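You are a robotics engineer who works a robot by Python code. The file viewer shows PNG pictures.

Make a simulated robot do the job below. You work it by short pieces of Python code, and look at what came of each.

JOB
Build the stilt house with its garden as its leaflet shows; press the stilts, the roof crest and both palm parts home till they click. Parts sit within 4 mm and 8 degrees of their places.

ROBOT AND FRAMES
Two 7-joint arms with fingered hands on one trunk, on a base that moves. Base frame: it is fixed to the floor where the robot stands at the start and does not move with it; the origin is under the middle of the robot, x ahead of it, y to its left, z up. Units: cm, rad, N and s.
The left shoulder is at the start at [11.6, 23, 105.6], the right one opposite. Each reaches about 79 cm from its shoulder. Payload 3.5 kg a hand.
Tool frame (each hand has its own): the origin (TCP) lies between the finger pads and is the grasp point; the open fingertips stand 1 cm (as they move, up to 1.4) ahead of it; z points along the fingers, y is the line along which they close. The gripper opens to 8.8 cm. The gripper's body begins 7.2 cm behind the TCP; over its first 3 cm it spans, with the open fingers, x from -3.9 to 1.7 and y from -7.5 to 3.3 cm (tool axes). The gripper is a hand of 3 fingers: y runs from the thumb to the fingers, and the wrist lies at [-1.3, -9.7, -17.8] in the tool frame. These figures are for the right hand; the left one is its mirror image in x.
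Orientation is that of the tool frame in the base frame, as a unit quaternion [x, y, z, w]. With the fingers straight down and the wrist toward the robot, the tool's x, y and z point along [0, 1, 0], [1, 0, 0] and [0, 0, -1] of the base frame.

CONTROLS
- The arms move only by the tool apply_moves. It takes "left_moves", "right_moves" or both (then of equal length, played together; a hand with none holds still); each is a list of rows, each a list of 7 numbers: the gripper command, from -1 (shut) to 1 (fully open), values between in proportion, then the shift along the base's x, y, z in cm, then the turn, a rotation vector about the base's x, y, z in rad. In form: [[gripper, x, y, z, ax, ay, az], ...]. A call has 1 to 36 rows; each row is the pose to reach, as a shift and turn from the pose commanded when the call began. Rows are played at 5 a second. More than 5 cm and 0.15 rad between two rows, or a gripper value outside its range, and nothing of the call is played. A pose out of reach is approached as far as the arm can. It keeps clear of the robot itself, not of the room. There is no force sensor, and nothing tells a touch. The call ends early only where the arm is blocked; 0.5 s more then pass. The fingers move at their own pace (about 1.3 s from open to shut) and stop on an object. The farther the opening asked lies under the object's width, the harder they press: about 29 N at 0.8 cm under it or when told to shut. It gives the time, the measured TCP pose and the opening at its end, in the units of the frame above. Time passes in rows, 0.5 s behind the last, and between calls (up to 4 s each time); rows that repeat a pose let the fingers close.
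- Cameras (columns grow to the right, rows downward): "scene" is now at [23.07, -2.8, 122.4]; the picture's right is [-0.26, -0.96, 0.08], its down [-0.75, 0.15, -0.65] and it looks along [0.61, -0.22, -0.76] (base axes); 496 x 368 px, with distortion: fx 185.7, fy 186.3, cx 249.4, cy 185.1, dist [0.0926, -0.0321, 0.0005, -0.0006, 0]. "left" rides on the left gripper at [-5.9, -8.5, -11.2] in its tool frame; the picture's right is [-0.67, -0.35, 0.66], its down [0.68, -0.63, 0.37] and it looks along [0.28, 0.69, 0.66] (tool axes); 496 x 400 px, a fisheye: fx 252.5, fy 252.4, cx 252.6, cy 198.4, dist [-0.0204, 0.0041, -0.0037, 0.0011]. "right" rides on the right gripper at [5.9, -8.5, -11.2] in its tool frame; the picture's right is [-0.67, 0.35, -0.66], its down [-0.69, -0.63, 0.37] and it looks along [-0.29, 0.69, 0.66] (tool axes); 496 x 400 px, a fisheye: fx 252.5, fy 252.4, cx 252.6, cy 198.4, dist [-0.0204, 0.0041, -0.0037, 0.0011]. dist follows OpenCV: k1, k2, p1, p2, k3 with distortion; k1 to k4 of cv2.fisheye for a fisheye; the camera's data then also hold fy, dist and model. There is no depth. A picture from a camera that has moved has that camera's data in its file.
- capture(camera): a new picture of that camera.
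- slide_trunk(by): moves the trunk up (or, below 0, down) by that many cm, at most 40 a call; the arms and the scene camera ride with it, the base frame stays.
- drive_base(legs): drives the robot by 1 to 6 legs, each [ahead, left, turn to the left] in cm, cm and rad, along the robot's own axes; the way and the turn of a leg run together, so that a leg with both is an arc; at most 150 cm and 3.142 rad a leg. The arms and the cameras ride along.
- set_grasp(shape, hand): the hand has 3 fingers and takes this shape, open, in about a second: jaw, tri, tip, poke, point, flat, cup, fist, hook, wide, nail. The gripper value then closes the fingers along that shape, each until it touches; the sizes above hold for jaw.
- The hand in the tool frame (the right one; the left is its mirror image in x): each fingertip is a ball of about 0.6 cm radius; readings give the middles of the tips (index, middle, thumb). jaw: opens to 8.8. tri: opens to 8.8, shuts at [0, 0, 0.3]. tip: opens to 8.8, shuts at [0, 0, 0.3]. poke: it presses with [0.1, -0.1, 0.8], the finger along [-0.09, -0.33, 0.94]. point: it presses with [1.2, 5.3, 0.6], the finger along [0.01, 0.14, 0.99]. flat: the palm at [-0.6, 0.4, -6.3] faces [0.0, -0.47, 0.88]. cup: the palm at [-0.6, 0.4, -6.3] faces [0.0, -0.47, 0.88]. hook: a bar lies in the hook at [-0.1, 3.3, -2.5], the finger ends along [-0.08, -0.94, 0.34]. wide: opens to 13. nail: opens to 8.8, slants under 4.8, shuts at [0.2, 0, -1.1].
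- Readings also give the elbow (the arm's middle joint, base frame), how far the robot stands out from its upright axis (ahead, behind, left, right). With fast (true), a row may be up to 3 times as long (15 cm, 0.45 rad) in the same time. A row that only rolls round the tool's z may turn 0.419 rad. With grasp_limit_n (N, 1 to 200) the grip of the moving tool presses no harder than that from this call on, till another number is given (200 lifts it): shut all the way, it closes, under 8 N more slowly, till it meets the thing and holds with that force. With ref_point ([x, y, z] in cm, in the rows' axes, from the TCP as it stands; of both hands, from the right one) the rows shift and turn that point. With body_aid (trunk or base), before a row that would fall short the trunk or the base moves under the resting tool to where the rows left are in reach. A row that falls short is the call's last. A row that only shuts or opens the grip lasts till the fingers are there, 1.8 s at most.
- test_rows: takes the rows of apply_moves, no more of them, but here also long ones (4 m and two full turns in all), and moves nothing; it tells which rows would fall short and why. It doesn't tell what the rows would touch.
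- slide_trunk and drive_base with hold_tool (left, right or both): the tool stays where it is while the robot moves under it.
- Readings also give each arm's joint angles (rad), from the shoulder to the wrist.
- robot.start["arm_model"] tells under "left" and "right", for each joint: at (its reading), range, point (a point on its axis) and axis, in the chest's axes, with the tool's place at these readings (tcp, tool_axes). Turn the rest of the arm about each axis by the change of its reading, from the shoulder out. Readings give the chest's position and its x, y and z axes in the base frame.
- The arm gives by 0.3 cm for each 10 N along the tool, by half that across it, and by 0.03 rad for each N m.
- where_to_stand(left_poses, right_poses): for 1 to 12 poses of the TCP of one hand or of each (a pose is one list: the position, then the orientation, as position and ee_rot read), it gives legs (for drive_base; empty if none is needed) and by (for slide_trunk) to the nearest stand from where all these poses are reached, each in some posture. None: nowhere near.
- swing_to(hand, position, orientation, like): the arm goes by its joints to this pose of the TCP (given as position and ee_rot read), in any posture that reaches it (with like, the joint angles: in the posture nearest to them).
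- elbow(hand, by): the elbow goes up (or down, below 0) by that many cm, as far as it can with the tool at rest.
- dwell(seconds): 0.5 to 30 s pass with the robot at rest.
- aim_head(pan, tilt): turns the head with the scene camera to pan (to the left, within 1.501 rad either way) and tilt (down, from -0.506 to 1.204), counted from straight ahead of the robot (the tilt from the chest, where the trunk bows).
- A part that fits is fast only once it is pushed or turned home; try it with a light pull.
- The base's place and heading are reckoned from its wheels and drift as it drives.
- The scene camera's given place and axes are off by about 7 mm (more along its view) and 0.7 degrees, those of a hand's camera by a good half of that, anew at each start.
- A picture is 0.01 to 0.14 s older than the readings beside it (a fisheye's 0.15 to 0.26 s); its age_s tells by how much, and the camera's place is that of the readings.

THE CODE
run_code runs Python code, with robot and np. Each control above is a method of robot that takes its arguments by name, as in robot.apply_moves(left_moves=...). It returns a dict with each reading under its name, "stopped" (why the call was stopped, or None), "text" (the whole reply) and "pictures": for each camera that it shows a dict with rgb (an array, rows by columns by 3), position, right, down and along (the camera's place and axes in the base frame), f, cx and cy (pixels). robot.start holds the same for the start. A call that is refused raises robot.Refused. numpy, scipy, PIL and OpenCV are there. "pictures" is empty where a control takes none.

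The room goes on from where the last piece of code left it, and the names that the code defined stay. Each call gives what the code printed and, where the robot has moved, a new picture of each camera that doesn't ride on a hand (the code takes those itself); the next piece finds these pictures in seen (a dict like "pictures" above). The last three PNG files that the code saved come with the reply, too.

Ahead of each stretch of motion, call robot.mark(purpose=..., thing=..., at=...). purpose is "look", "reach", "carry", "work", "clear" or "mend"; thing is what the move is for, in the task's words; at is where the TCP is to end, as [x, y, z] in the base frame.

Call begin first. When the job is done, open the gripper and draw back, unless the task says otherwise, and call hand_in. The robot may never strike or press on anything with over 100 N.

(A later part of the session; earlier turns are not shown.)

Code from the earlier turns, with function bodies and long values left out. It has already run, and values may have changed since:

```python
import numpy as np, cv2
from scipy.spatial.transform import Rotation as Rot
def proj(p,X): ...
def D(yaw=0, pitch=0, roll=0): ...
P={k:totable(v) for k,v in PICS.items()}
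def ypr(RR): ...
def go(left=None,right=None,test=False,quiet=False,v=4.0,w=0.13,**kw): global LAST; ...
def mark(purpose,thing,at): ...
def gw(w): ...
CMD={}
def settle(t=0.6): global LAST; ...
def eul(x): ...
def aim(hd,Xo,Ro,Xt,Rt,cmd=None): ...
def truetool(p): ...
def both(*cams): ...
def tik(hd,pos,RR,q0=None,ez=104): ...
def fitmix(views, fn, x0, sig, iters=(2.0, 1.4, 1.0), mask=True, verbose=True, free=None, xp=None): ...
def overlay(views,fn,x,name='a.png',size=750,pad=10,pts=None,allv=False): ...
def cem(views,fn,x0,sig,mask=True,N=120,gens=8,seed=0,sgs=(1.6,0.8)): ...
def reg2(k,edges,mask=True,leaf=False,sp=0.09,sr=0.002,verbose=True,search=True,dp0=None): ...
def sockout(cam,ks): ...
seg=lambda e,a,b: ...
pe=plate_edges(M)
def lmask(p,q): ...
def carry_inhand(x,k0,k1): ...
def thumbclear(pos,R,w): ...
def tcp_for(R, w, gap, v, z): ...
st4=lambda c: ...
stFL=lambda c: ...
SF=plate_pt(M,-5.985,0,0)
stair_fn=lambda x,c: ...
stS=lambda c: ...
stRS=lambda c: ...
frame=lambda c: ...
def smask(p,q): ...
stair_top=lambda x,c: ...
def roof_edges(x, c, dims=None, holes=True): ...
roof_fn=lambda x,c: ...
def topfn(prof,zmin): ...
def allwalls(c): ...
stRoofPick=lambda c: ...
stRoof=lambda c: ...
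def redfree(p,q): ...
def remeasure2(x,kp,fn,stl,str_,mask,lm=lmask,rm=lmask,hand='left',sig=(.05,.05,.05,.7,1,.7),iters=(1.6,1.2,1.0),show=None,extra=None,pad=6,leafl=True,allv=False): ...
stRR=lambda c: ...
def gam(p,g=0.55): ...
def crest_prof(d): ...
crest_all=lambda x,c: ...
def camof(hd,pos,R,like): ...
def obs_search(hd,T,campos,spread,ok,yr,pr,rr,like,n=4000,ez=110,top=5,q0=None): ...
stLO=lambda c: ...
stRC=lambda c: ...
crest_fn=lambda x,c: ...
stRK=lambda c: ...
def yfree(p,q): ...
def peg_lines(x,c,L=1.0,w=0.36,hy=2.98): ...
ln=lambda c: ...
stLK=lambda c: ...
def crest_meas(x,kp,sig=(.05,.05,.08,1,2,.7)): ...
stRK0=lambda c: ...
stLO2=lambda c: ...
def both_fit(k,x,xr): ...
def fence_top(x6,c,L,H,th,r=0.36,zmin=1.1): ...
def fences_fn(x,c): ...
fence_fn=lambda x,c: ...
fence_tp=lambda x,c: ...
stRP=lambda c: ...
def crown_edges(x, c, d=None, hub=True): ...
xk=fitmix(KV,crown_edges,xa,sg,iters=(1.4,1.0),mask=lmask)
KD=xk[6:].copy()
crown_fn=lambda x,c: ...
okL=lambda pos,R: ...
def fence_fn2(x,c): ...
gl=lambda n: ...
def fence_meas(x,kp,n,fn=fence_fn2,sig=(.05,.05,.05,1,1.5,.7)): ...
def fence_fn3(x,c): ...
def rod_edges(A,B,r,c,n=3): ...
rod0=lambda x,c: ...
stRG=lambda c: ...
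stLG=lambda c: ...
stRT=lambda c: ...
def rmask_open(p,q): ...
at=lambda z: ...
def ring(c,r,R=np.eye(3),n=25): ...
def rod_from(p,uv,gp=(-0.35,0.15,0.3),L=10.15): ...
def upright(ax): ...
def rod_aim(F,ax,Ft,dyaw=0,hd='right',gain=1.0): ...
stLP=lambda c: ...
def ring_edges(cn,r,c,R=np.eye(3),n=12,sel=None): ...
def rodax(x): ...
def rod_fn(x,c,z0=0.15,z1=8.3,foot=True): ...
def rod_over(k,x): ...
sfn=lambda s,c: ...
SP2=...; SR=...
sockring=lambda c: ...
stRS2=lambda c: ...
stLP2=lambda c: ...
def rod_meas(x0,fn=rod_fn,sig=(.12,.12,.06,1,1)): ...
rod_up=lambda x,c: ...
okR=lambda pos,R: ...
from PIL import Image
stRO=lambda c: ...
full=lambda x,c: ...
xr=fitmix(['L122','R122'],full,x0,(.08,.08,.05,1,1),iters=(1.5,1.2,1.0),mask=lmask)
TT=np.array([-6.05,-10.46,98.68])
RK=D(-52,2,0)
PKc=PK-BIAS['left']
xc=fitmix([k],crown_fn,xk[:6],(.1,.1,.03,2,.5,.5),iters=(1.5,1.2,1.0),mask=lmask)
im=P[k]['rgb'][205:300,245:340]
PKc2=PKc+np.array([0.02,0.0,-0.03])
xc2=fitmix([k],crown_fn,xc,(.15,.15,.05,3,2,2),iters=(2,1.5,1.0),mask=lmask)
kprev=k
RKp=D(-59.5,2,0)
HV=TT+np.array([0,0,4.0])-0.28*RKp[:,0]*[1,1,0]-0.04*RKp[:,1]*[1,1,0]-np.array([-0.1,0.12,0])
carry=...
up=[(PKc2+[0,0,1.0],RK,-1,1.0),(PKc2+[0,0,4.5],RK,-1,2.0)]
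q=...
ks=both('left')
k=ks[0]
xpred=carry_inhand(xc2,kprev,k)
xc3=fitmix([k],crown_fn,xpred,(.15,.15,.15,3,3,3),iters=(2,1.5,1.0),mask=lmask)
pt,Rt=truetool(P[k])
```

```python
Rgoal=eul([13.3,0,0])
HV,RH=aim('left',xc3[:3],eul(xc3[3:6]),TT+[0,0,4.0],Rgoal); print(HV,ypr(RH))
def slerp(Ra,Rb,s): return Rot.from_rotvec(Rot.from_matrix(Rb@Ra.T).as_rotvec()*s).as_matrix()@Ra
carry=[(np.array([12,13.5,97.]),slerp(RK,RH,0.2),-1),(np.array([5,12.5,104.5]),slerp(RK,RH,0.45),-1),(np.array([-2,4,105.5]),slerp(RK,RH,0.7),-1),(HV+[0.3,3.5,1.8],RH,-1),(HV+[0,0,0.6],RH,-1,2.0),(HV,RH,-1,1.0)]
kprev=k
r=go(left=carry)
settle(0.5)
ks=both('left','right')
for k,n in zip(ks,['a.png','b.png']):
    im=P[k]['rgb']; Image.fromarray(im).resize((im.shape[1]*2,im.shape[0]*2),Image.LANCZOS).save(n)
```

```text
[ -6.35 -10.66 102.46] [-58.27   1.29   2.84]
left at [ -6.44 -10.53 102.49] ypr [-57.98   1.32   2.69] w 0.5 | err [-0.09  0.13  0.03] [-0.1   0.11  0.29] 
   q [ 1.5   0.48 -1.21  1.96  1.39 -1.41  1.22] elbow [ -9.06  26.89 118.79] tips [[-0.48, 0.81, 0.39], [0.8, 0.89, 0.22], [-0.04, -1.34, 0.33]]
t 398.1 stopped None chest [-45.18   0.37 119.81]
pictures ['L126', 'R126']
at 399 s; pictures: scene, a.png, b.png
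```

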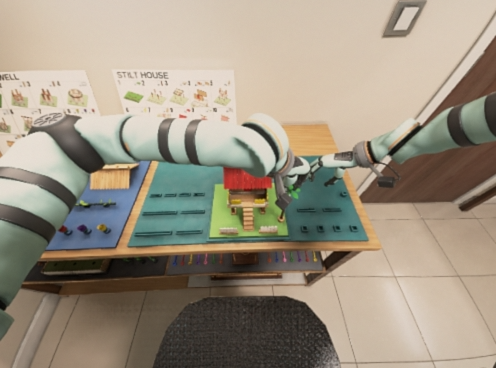

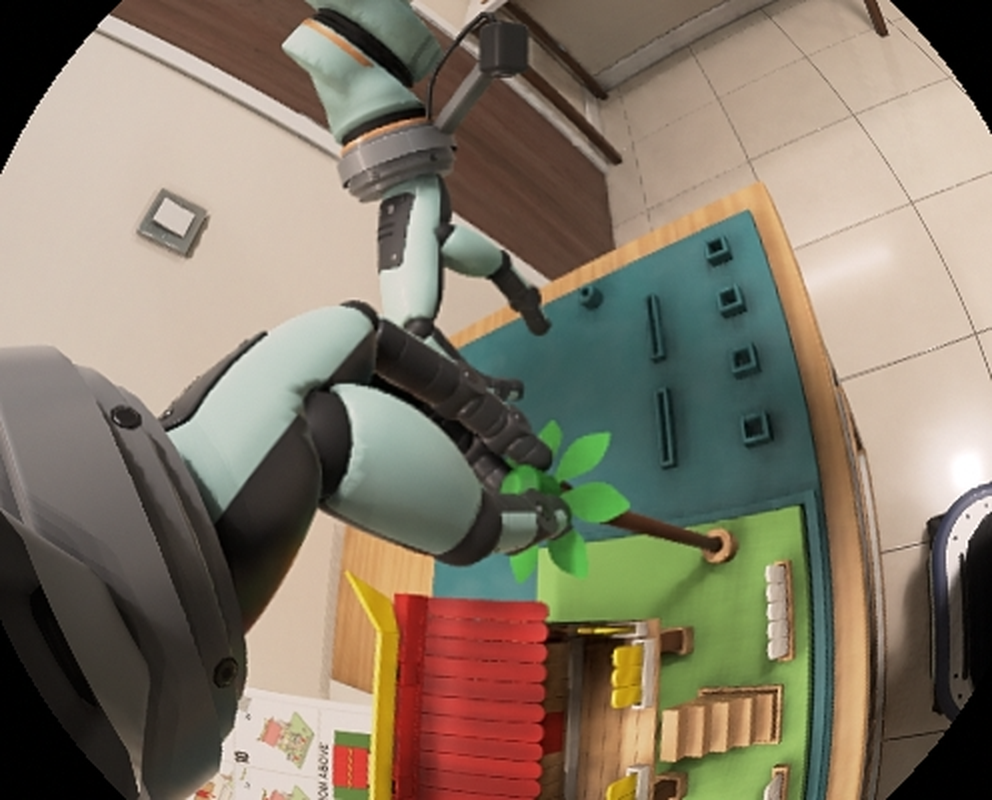

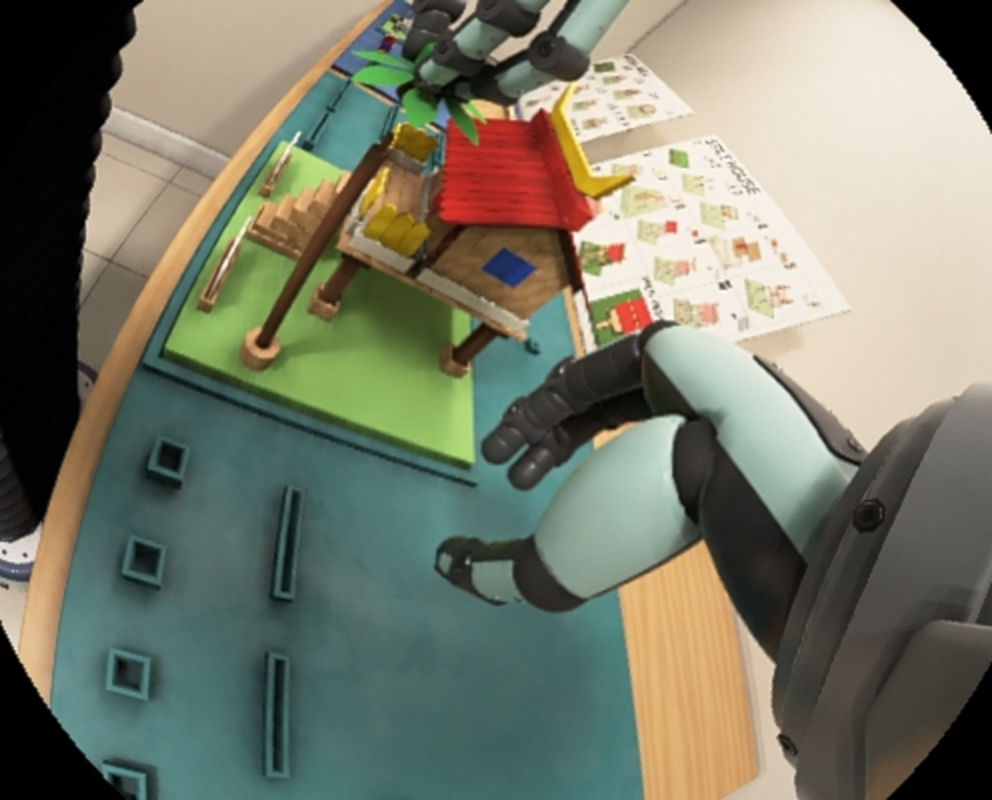

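```python
kl,kr=ks
stLC=lambda c:[seg(pe[1],0.15,1),seg(pe[2],0,0.6)]+sockout(c,['NR'])+ring_edges(SP2,SR[0],c)+[e for e in stair_fn(np.r_[SF,0.45,0,0],c) if min(e[0][2],e[1][2])>85]
print(pe)
reg2(kr,stRO,mask=lmask,leaf=True); reg2(kl,stLC,mask=lmask)
rodpart=lambda x,c:rod_fn(x,c,0.15,12.2 if c['cam']=='right' else 10.3)
xr2=fitmix([kl,kr],rodpart,xr,(.08,.08,.05,1,1),iters=(1.5,1.2,1.0),mask=lmask); print(xr2, xr2[:3]+rodax(xr2)*13.37)
xpred=carry_inhand(xc3,kprev,kl); print('pred',xpred)
xc4=fitmix([kl,kr],crown_fn,xpred,(.15,.15,.15,3,3,3),iters=(2,1.5,1.0),mask=lmask)
overlay([kl],lambda x,c:crown_fn(x,c)+rodpart(xr2,c)+stLC(c),xc4,'a.png')
overlay([kl,kr],crown_fn,xc4,'b.png',pad=18)
im=P[kr]['rgb'][10:90,165:255]
Image.fromarray((255*(im/255.)**0.55).astype(np.uint8)).resize((900,800),Image.BICUBIC).save('c.png')
```

```text
[(array([ 8.72, 11.92, 83.92]), array([  8.91, -12.03,  83.92])), (array([  8.91, -12.03,  83.92]), array([-11.02, -12.19,  83.92])), (array([-11.02, -12.19,  83.92]), array([-11.21,  11.76,  83.92])), (array([-11.21,  11.76,  83.92]), array([ 8.72, 11.92, 83.92]))]
reg R126 true-cmd [-0.14 -0.22 -0.07] rot [-0.39  2.06 -2.61] 68 19 med 0.13
reg L126 true-cmd [-0.16  0.16 -0.06] rot [-0.51  0.97 -0.46] 169 0 med 0.12
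[-6.061, -10.454, 85.267, 0.126, -0.136] 
  +- [0.01, 0.02, 0.03, 0.08, 0.15] 
   {'L126': (33, 0.1), 'R126': (74, 0.2)} {}
[ -6.06 -10.45  85.27   0.13  -0.14] [ -6.03 -10.49  98.64]
pred [ -6.13 -10.39 102.51  13.57  -0.21   0.16]
[-6.173, -10.37, 102.583, 14.075, -1.698, 0.413] 
  +- [0.01, 0.01, 0.01, 0.16, 0.19, 0.18] 
   {'L126': (98, 0.22), 'R126': (65, 0.33)} {}
at 399 s; pictures: a.png, b.png, c.png
```

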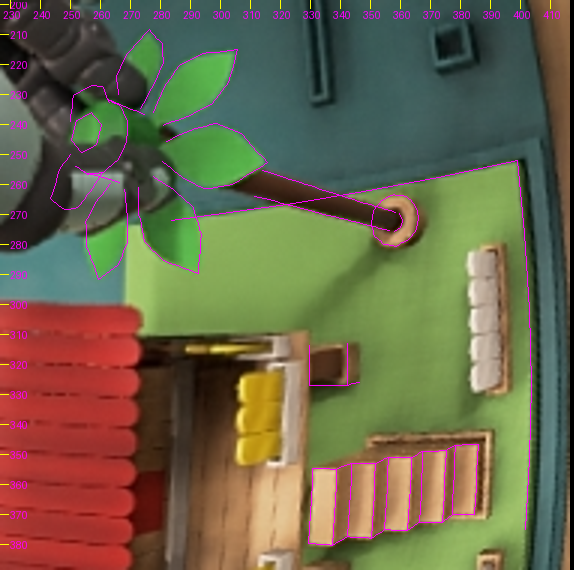

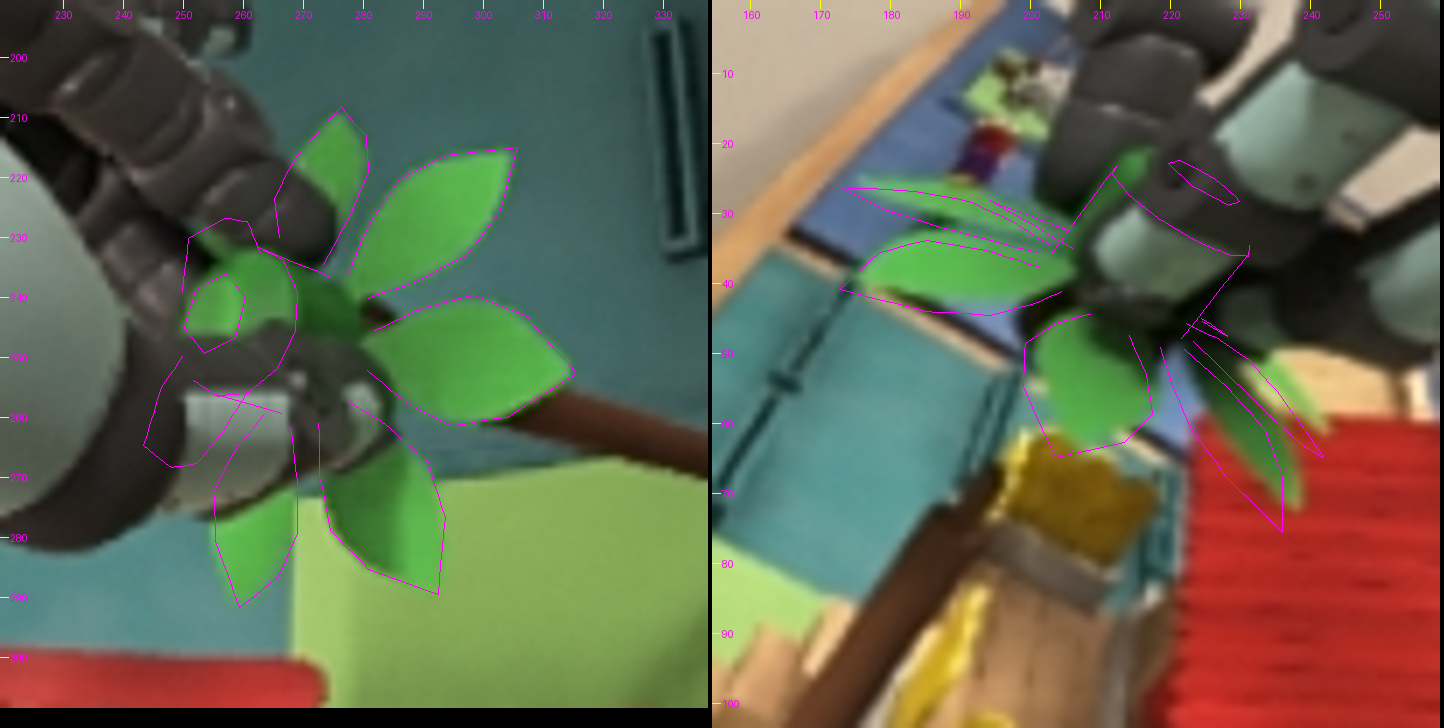

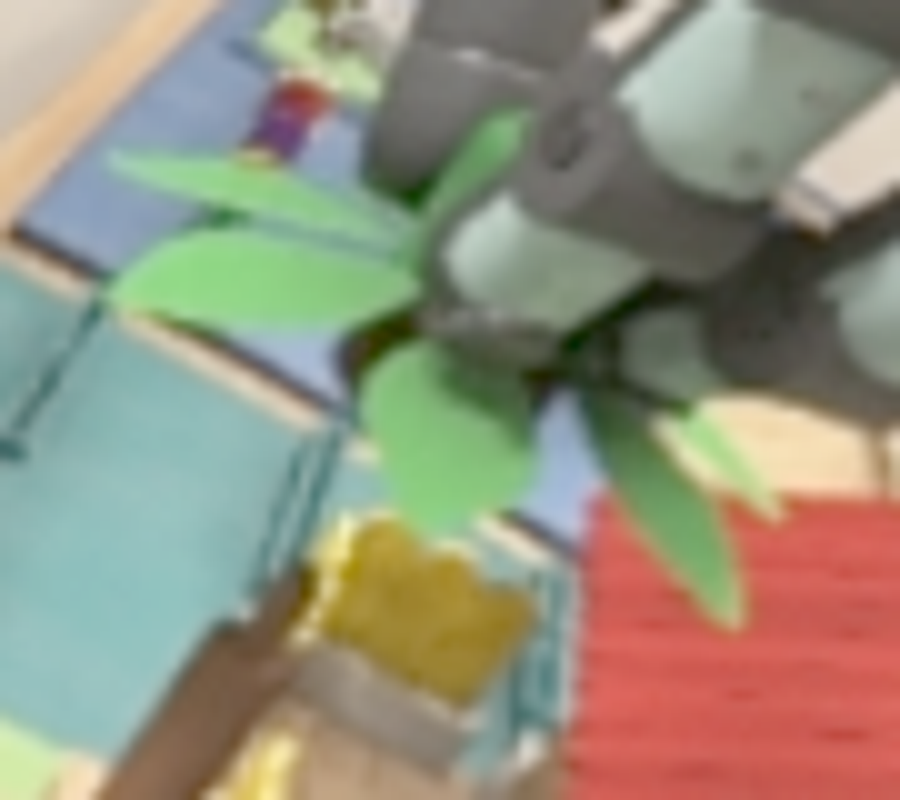

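```python
def leaftips(x):
    R_=eul(x[3:6]); return np.array([x[:3]+R_@np.array([KD[3]*np.cos(a),KD[3]*np.sin(a),KD[4]]) for a in np.arange(7)*2*np.pi/7])
for kk in (kl,kr): print(kk,[tuple(np.round(proj(P[kk],t),1)) for t in leaftips(xc4)])
xa=cem([kr],crown_fn,xc4,(.15,.15,.2,2,2,2),mask=lmask,N=150,gens=8); print('cem R',xa)
xb=fitmix([kr],crown_fn,xa,(.15,.15,.15,3,3,3),iters=(1.2,1.0),mask=lmask)
xl=fitmix([kl],crown_fn,xc4,(.15,.15,.15,3,3,3),iters=(1.2,1.0),mask=lmask)
xa2=cem([kl,kr],crown_fn,xb,(.15,.15,.2,2,2,2),mask=lmask,N=150,gens=10); print('cem both',xa2)
xc5=fitmix([kl,kr],crown_fn,xa2,(.15,.15,.15,3,3,3),iters=(1.2,1.0),mask=lmask)
overlay([kl,kr],crown_fn,xc5,'b.png',pad=18)
```

```text
L126 [(np.float64(243.4), np.float64(264.8)), (np.float64(259.5), np.float64(291.8)), (np.float64(292.5), np.float64(289.6)), (np.float64(315.6), np.float64(252.7)), (np.float64(305.7), np.float64(215.1)), (np.float64(276.3), np.float64(208.3)), (np.float64(250.9), np.float64(230.3))]
R126 [(np.float64(241.9), np.float64(64.8)), (np.float64(224.4), np.float64(45.0)), (np.float64(196.3), np.float64(29.1)), (np.float64(172.9), np.float64(26.3)), (np.float64(172.7), np.float64(40.9)), (np.float64(203.5), np.float64(64.9)), (np.float64(236.0), np.float64(75.6))]
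cem R [ -6.18 -10.42 102.77  14.55  -2.05  -0.46]
[-6.207, -10.43, 102.781, 14.434, -2.736, -0.056] 
  +- [0.01, 0.07, 0.02, 0.35, 0.16, 0.2] 
   {'R126': (106, 0.21)} {}
[-6.16, -10.389, 102.548, 14.98, -3.628, 0.497] 
  +- [0.02, 0.01, 0.03, 0.22, 0.36, 0.31] 
   {'L126': (108, 0.19)} {}
cem both [ -6.25 -10.31 102.72  15.18  -2.69   0.29]
[-6.267, -10.294, 102.724, 15.73, -3.102, 0.48] 
  +- [0.01, 0.01, 0.0, 0.18, 0.14, 0.18] 
   {'L126': (98, 0.34), 'R126': (93, 0.3)} {}
at 399 s; pictures: b.png
```

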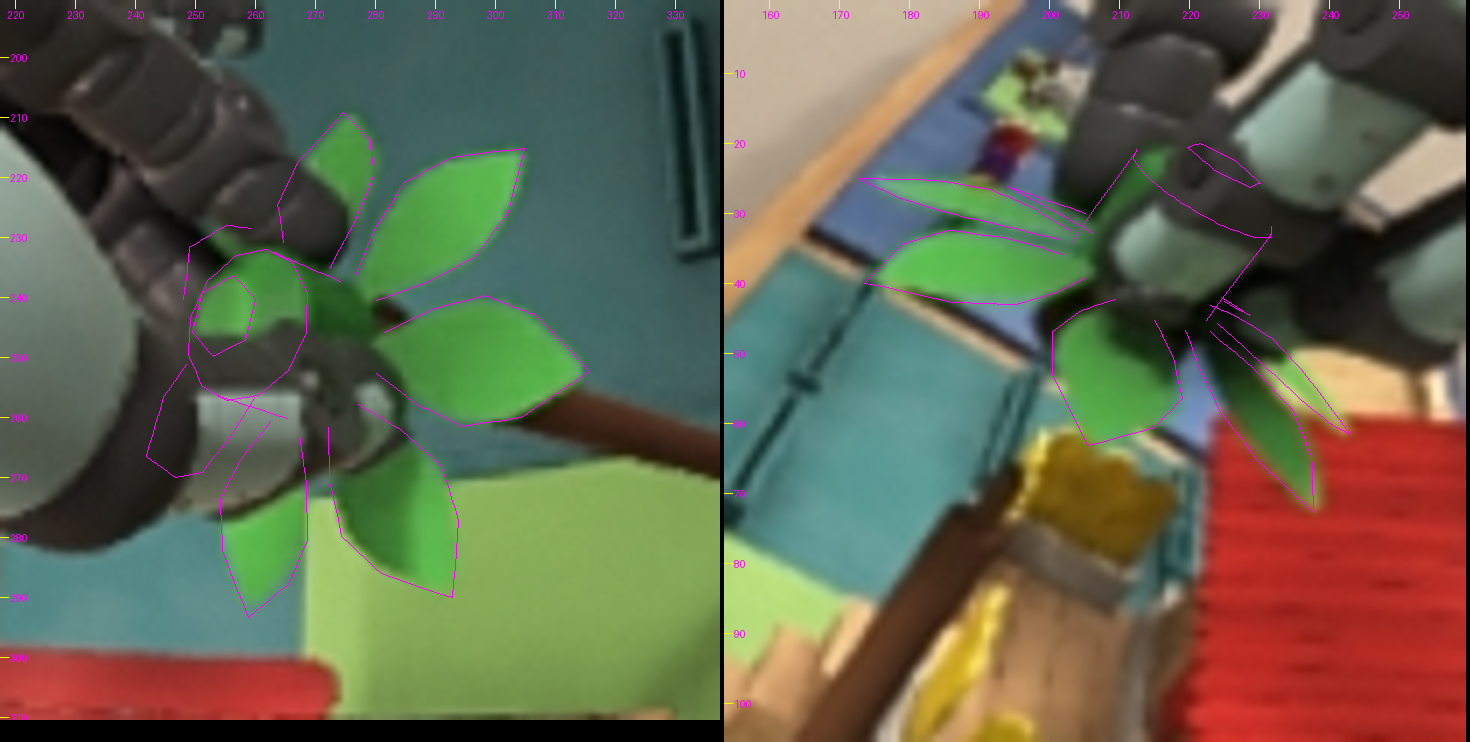

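```python
PEG=np.array([-6.035,-10.48,98.68])
HB=2.45
def bottom(x): return x[:3]-eul(x[3:6])[:,2]*HB
xe=np.array([-6.23,-10.33,102.66,15.0,-3.0,0.4]); print(bottom(xe))
p1,R1=aim('left',bottom(xe),eul(xe[3:6]),PEG+[0,0,0.35],Rgoal); print(p1,ypr(R1))
r=go(left=[(p1+[0,0,0.5],R1,-1,1.0),(p1,R1,-1,0.5)],grasp_limit_n=5)
def crown_meas(xprev,kprev,show=True):
    settle(0.5); kl,kr=both('left','right')
    reg2(kr,stRO,mask=lmask,leaf=True); reg2(kl,stLC,mask=lmask)
    rp=lambda x,c:rod_fn(x,c,0.15,11.2 if c['cam']=='right' else 9.0)
    xr_=fitmix([kl,kr],rp,xr2,(.08,.08,.05,1,1),iters=(1.5,1.2,1.0),mask=lmask,verbose=False); top=xr_[:3]+rodax(xr_)*13.37; print('rod',xr_,'top',top)
    xp=carry_inhand(xprev,kprev,kl); print('pred',xp,bottom(xp))
    out={}
    for nm,vs in (('L',[kl]),('R',[kr]),('LR',[kl,kr])):
        xa=cem(vs,crown_fn,xp,(.1,.1,.12,2,2,2),mask=lmask,N=120,gens=7)
        x=fitmix(vs,crown_fn,xa,(.15,.15,.15,3,3,3),iters=(1.2,1.0),mask=lmask,verbose=False); out[nm]=x; print(nm,x,'bottom',bottom(x),'off',(bottom(x)-top)[:2])
    overlay([kl,kr],crown_fn,out['LR'],'b.png',pad=18)
    im=P[kr]['rgb'][25:105,155:245]; Image.fromarray((255*(im/255.)**0.55).astype(np.uint8)).resize((900,800),Image.BICUBIC).save('c.png')
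    return out,top,kl,kr
o,top,kl,kr=crown_meas(xe,kl)
```

```text
[ -6.11 -10.28 100.21]
[ -6.17 -10.81 101.29] [-59.93   0.81  -0.15]
left at [ -6.45 -10.62 101.44] ypr [-59.65   0.94  -0.08] w 0.53 | err [-0.28  0.19  0.15] [-0.08 -0.13  0.28] 
   q [ 1.46  0.48 -1.2   1.93  1.4  -1.35  1.13] elbow [ -9.26  27.2  117.43] tips [[-0.48, 0.81, 0.39], [0.97, 0.86, 0.4], [-0.04, -1.34, 0.33]]
t 399.4 stopped None chest [-45.18   0.39 119.81]
pictures ['L127', 'R127']
reg R127 true-cmd [-0.14 -0.23 -0.05] rot [-0.32  1.92 -2.71] 60 19 med 0.12
reg L127 true-cmd [-0.23  0.12  0.03] rot [-0.78  0.64  0.27] 178 0 med 0.11
rod [ -6.07 -10.47  85.25   0.16  -0.02] top [ -6.03 -10.47  98.62]
pred [ -6.11 -10.53 101.57  13.25  -0.11  -0.25] [ -6.1  -10.53  99.12]
L [ -5.98 -10.6  101.43  13.23   0.36   0.18] bottom [ -6.   -10.59  98.98] off [ 0.03 -0.12]
R [ -6.03 -10.7  101.69  12.82   0.91   0.21] bottom [ -6.07 -10.7   99.24] off [-0.04 -0.23]
LR [ -6.09 -10.53 101.61  13.97   0.23   0.97] bottom [ -6.11 -10.49  99.16] off [-0.08 -0.02]
at 400 s; pictures: scene, b.png, c.png
```

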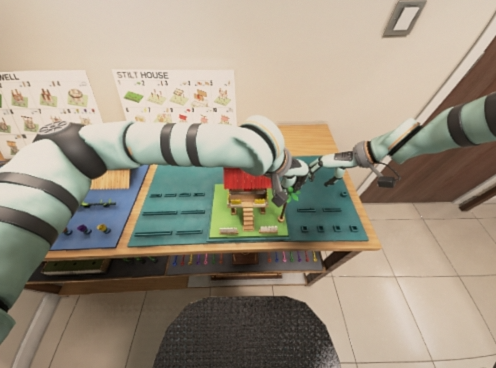

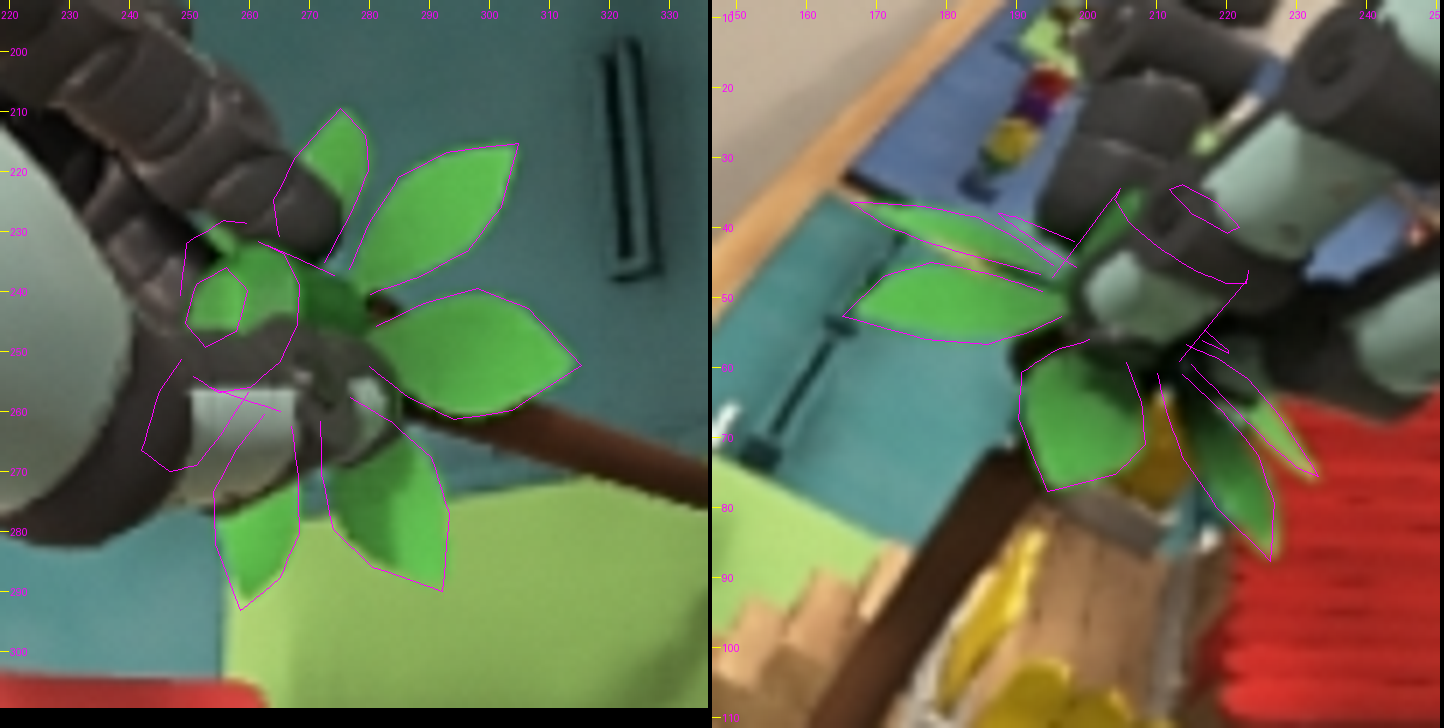

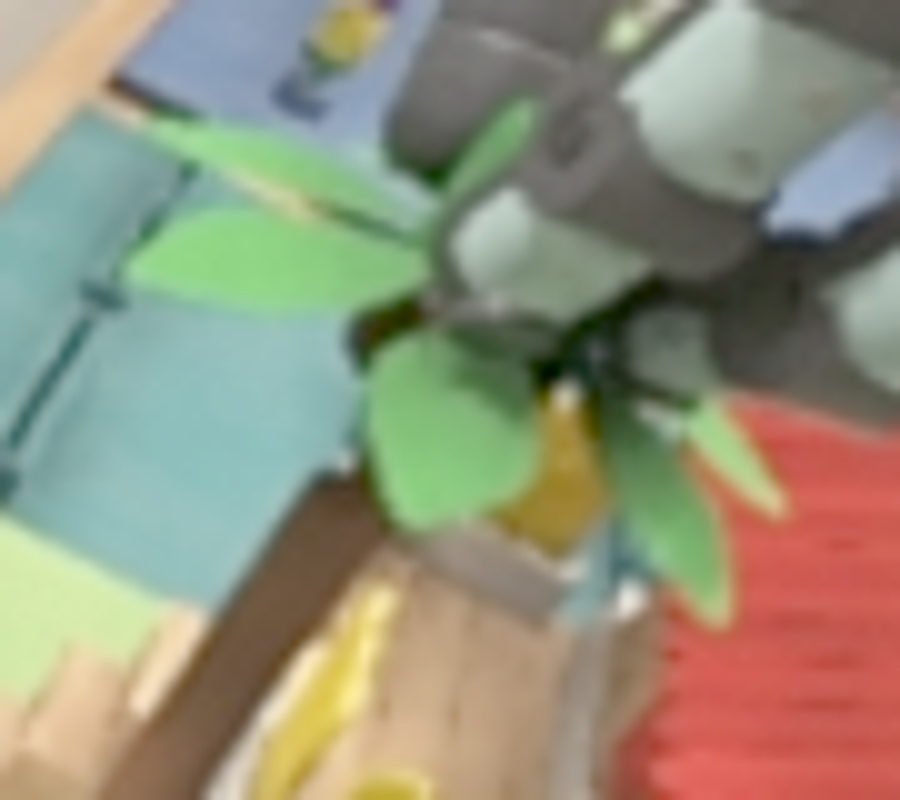

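```python
xprev=(o['L']+o['LR'])/2; kprev=kl
p2=p1+[0.03,0.05,-0.3]; p3=p1+[0.03,0.05,-0.85]
r=go(left=[(p2,R1,-1,0.3),(p3,R1,-1,0.3)])
o,top,kl,kr=crown_meas(xprev,kprev)
```

```text
left at [ -6.2  -10.72 100.48] ypr [-59.65   0.91  -0.19] w 0.53 | err [-0.06  0.05  0.04] [-0.1  -0.02  0.28] 
   q [ 1.44  0.48 -1.21  1.92  1.38 -1.34  1.12] elbow [ -9.52  27.2  116.39] tips [[-0.48, 0.81, 0.39], [0.97, 0.86, 0.4], [-0.04, -1.34, 0.33]]
t 401.1 stopped None chest [-45.18   0.38 119.81]
pictures ['L128', 'R128']
reg R128 true-cmd [-0.14 -0.23 -0.06] rot [-0.36  2.06 -2.64] 63 19 med 0.14
reg L128 true-cmd [-0.15  0.13 -0.07] rot [-0.66  0.24  0.41] 176 0 med 0.12
rod [ -6.06 -10.45  85.24   0.22  -0.23] top [ -6.01 -10.5   98.61]
pred [ -5.93 -10.5  100.57  13.63   0.29   0.6 ] [ -5.95 -10.47  98.12]
L [ -5.9  -10.52 100.48  13.36   0.    -0.03] bottom [ -5.9  -10.52  98.03] off [ 0.11 -0.02]
R [ -5.94 -10.61 100.73  12.65   0.61  -0.02] bottom [ -5.97 -10.61  98.28] off [ 0.04 -0.11]
LR [ -6.   -10.44 100.66  13.95   0.33   0.52] bottom [ -6.02 -10.43  98.21] off [-0.01  0.08]
at 402 s; pictures: scene, b.png, c.png
```

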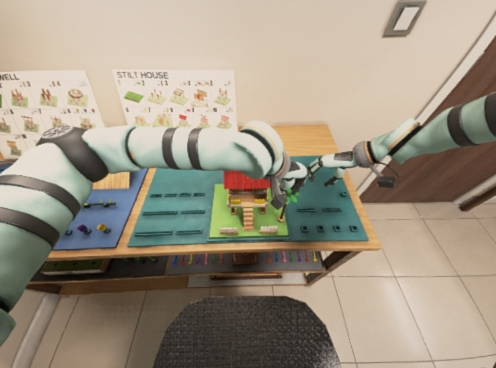

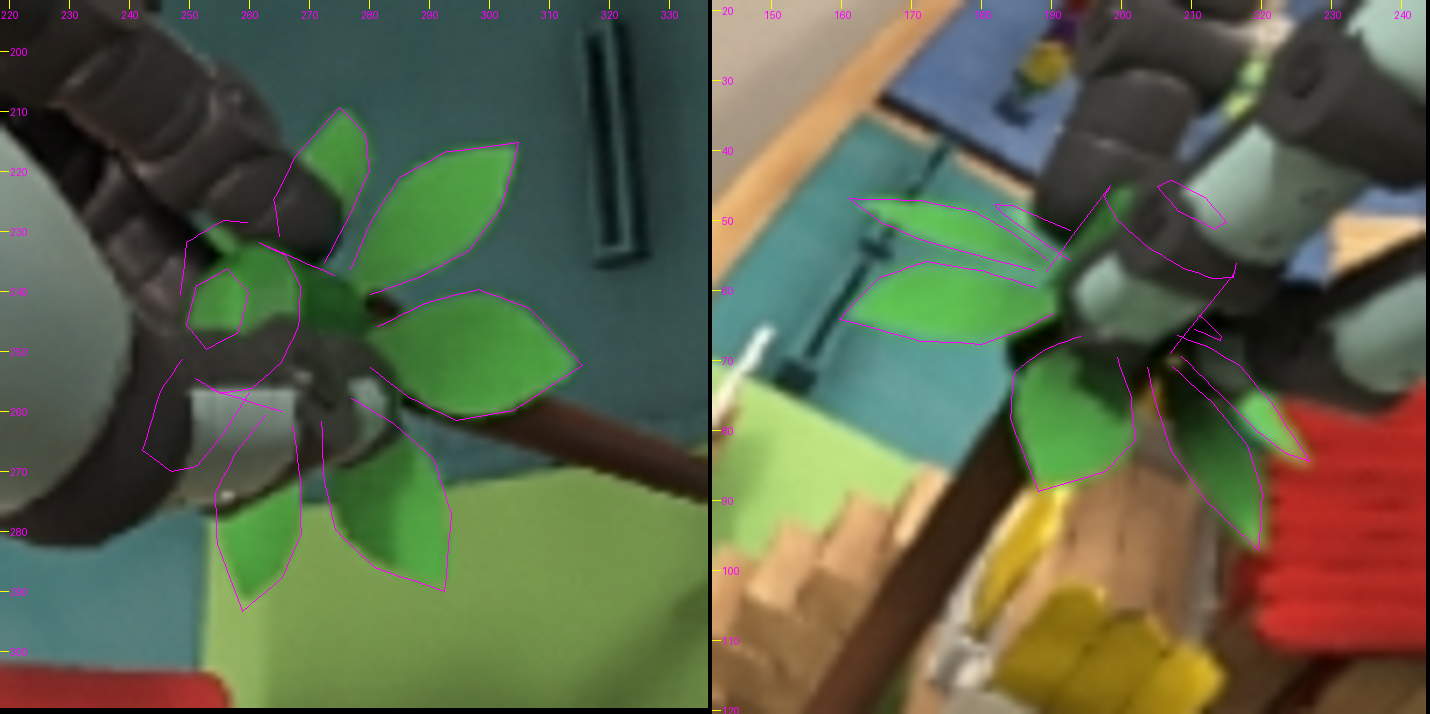

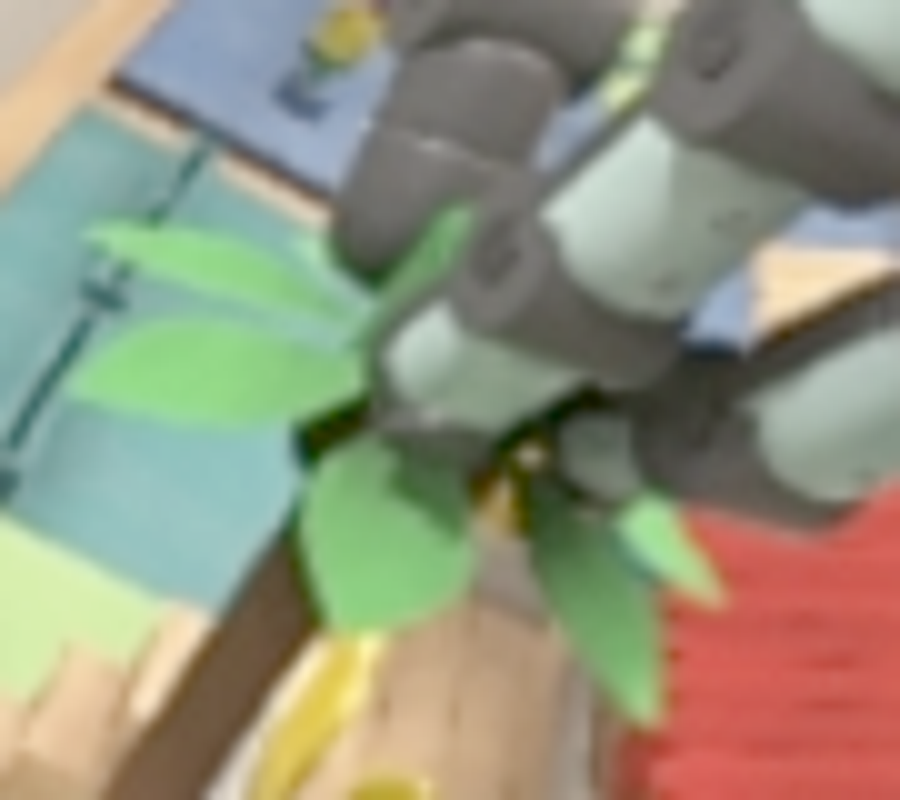

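```python
xprev=(o['L']+o['LR'])/2; kprev=kl
mark('work','palm crown',p3-[0,0,1.2])
p4=p3+[-0.03,-0.01,-0.5]
r=go(left=[(p4,R1,-1,0.25)])
o,top,kl,kr=crown_meas(xprev,kprev)
```

```text
left at [ -6.32 -10.72 100.19] ypr [-59.65   1.05  -0.11] w 0.55 | err [-0.15  0.05  0.25] [-0.19 -0.15  0.28] 
   q [ 1.44  0.48 -1.21  1.92  1.37 -1.33  1.12] elbow [ -9.58  27.21 116.46] tips [[-0.48, 0.81, 0.39], [1.01, 0.81, 0.32], [-0.04, -1.34, 0.33]]
t 402.6 stopped None chest [-45.09   0.3  119.91]
pictures ['L129', 'R129']
reg R129 true-cmd [-0.18 -0.22 -0.06] rot [-0.43  2.08 -2.72] 63 19 med 0.11
reg L129 true-cmd [-0.14  0.1   0.2 ] rot [-0.41 -0.33 -0.21] 179 0 med 0.11
rod [ -6.06 -10.45  85.24   0.25  -0.16] top [ -6.   -10.49  98.61]
pred [ -5.97 -10.52 100.34  13.64   0.14   0.36] [ -5.98 -10.51  97.89]
L [ -5.94 -10.51 100.3   13.41  -0.23  -0.3 ] bottom [ -5.93 -10.52  97.85] off [ 0.07 -0.03]
R [ -6.01 -10.53 100.57  13.     0.23  -0.58] bottom [ -6.01 -10.55  98.12] off [-0.   -0.06]
LR [ -6.07 -10.41 100.5   14.     0.03  -0.11] bottom [ -6.07 -10.42  98.05] off [-0.06  0.07]
at 403 s; pictures: scene, b.png, c.png
```

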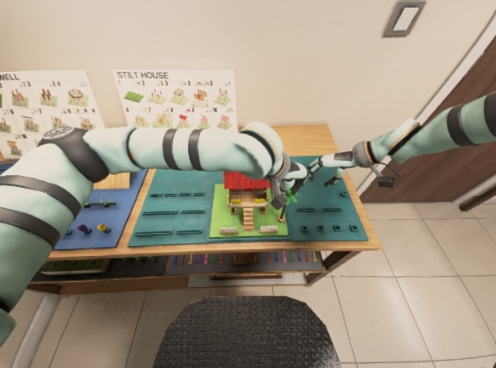

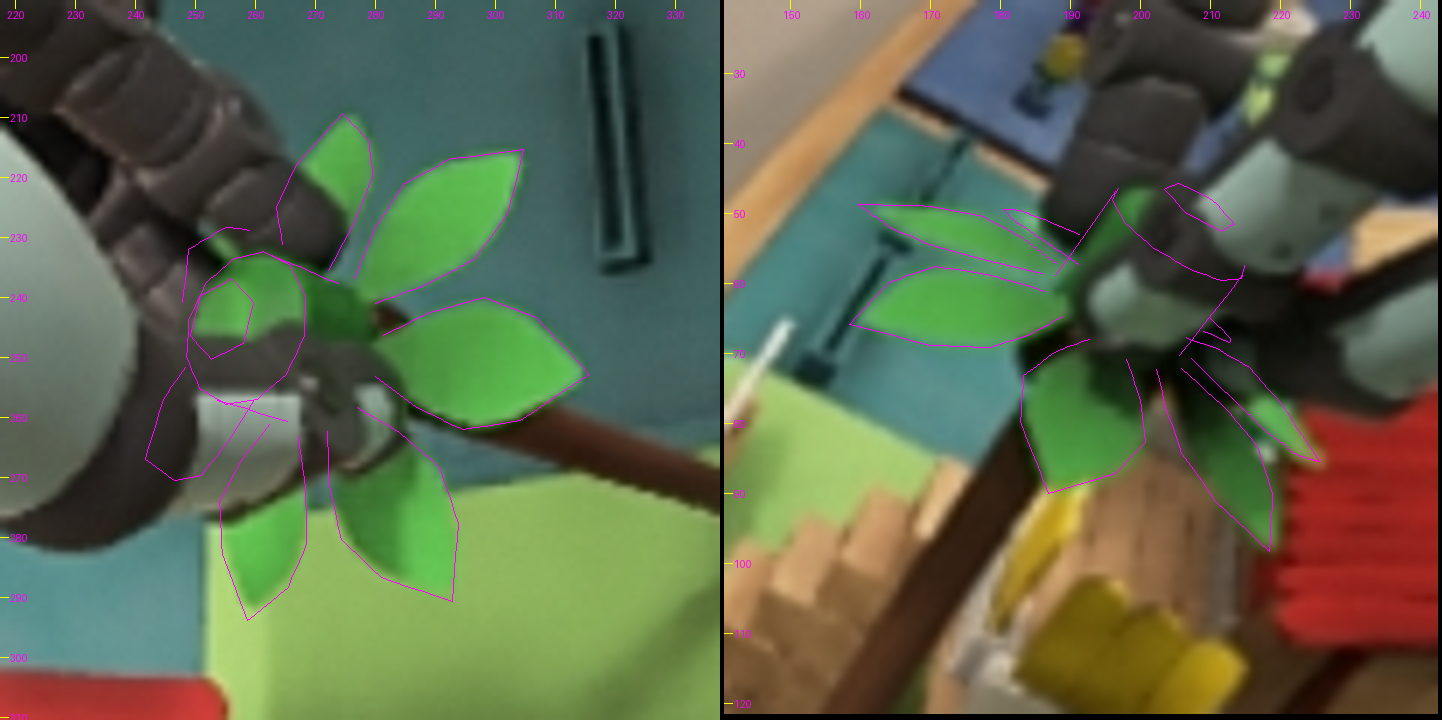

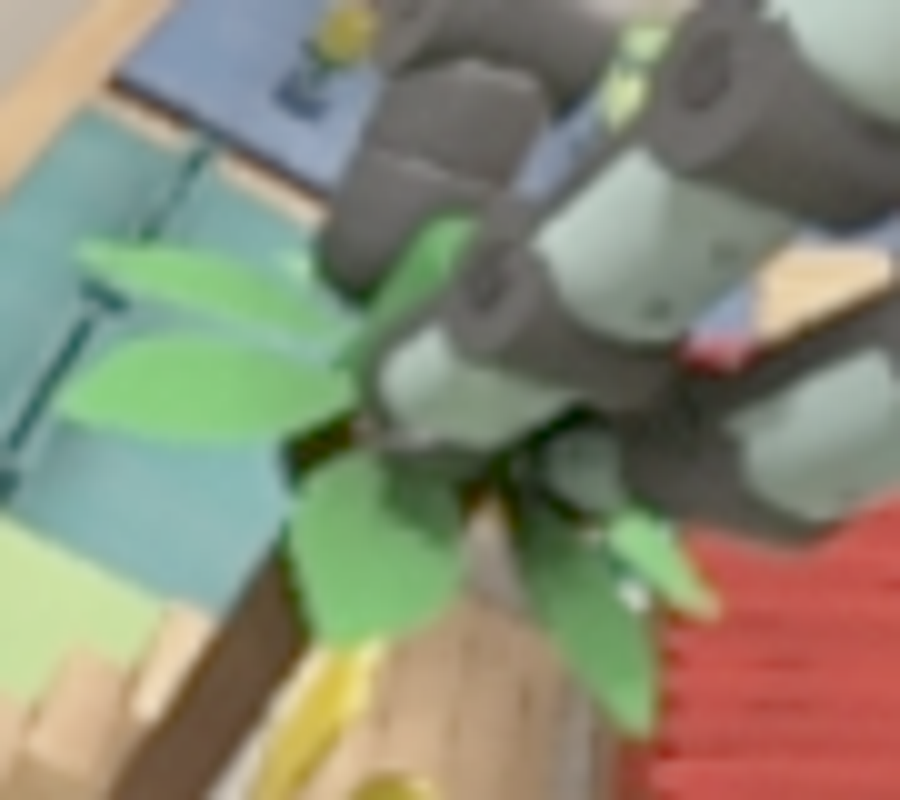

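```python
from PIL import ImageDraw
def sleeve_show(k,x,box,r_=0.62,zs=(-1.7,-2.45),sc=18,extra=[]):
    p=P[k]; im=p['rgb'][box[1]:box[3],box[0]:box[2]]
    I=Image.fromarray((255*(im/255.)**0.45).astype(np.uint8)).resize(((box[2]-box[0])*sc,(box[3]-box[1])*sc),Image.BICUBIC); d=ImageDraw.Draw(I)
    R_=eul(x[3:6])
    for z,col in zip(zs,('yellow','red','cyan')):
        for a in np.linspace(0,2*np.pi,48):
            q=proj(p,x[:3]+R_@np.array([r_*np.cos(a),r_*np.sin(a),z])); u,v=(q[0]-box[0]+.5)*sc,(q[1]-box[1]+.5)*sc; d.ellipse([u-1.3,v-1.3,u+1.3,v+1.3],fill=col)
    for X in extra:
        q=proj(p,X); u,v=(q[0]-box[0]+.5)*sc,(q[1]-box[1]+.5)*sc; d.ellipse([u-2,v-2,u+2,v+2],fill='magenta')
    return I
def hc(ims,name):
    W=sum(i.width for i in ims); H=max(i.height for i in ims); O=Image.new('RGB',(W,H)); x_=0
    for i in ims: O.paste(i,(x_,0)); x_+=i.width
    O.save(name)
hc([sleeve_show('R126',xb,(190,30,228,66)),sleeve_show('R129',o['R'],(172,54,210,90),extra=list(ring(np.array([-6.01,-10.48,97.98]),0.365,np.eye(3),24)))],'a.png')
hc([sleeve_show('L123',xc,(272,232,310,268)),sleeve_show('L125',xc3,(262,228,300,264))],'b.png')
```

```text
at 403 s; pictures: a.png, b.png
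```

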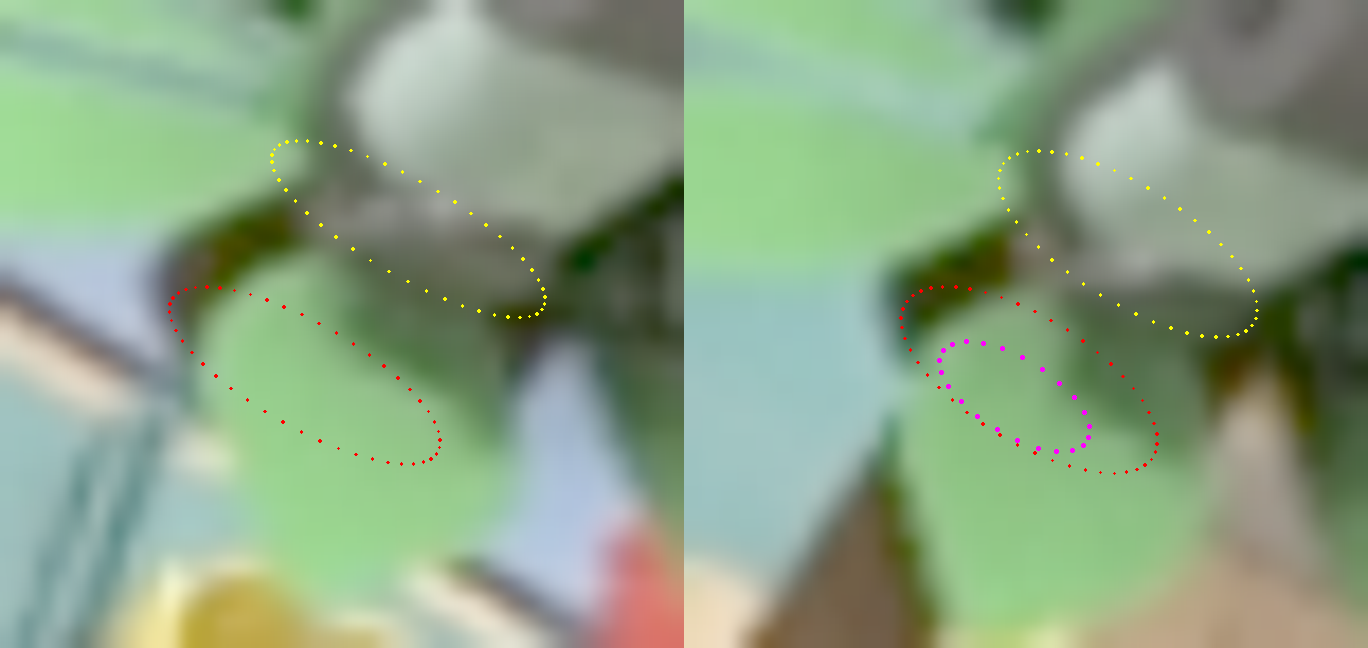

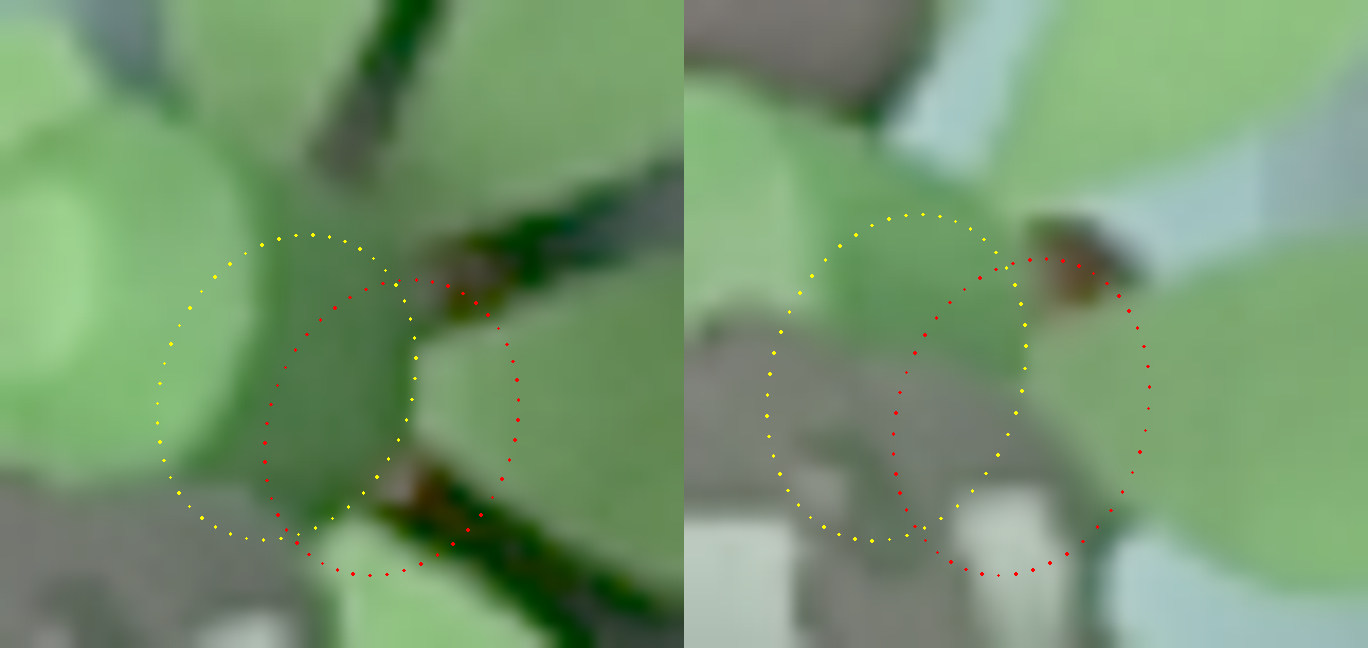

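```python
xprev=(o['L']+o['LR'])/2; kprev=kl; o129=o
p5=p4+[0,0,-0.45]
r=go(left=[(p5,R1,-1,0.25)],grasp_limit_n=8)
o,top,kl,kr=crown_meas(xprev,kprev)
```

```text
left at [ -6.2  -10.63 100.25] ypr [-59.65   1.09  -0.01] w 0.66 | err [-0.03  0.14  0.76] [-0.17 -0.26  0.28] 
   q [ 1.43  0.48 -1.21  1.92  1.37 -1.33  1.12] elbow [ -9.46  27.19 116.28] tips [[-0.41, 0.8, 0.33], [0.88, 0.88, 0.34], [-0.04, -1.34, 0.33]]
t 403.9 stopped None chest [-45.22   0.5  119.9 ]
pictures ['L130', 'R130']
reg R130 true-cmd [-0.18 -0.2  -0.04] rot [-0.52  1.93 -1.32] 62 19 med 0.13
reg L130 true-cmd [-0.19  0.18  0.57] rot [ 0.34  0.44 -0.05] 180 0 med 0.18
rod [ -6.05 -10.42  85.23   0.06  -0.09] top [ -6.04 -10.44  98.6 ]
pred [ -6.06 -10.38 100.32  13.73  -0.26  -0.28] [ -6.05 -10.39  97.87]
L [ -5.99 -10.46 100.23  12.74  -0.2   -0.32] bottom [ -5.98 -10.47  97.78] off [ 0.06 -0.03]
R [ -6.05 -10.47 100.56  12.42  -0.03  -0.64] bottom [ -6.04 -10.5   98.11] off [ 0.   -0.06]
LR [ -6.16 -10.37 100.49  13.7   -1.13   0.55] bottom [ -6.12 -10.34  98.04] off [-0.08  0.1 ]
at 404 s; pictures: scene, b.png, c.png
```

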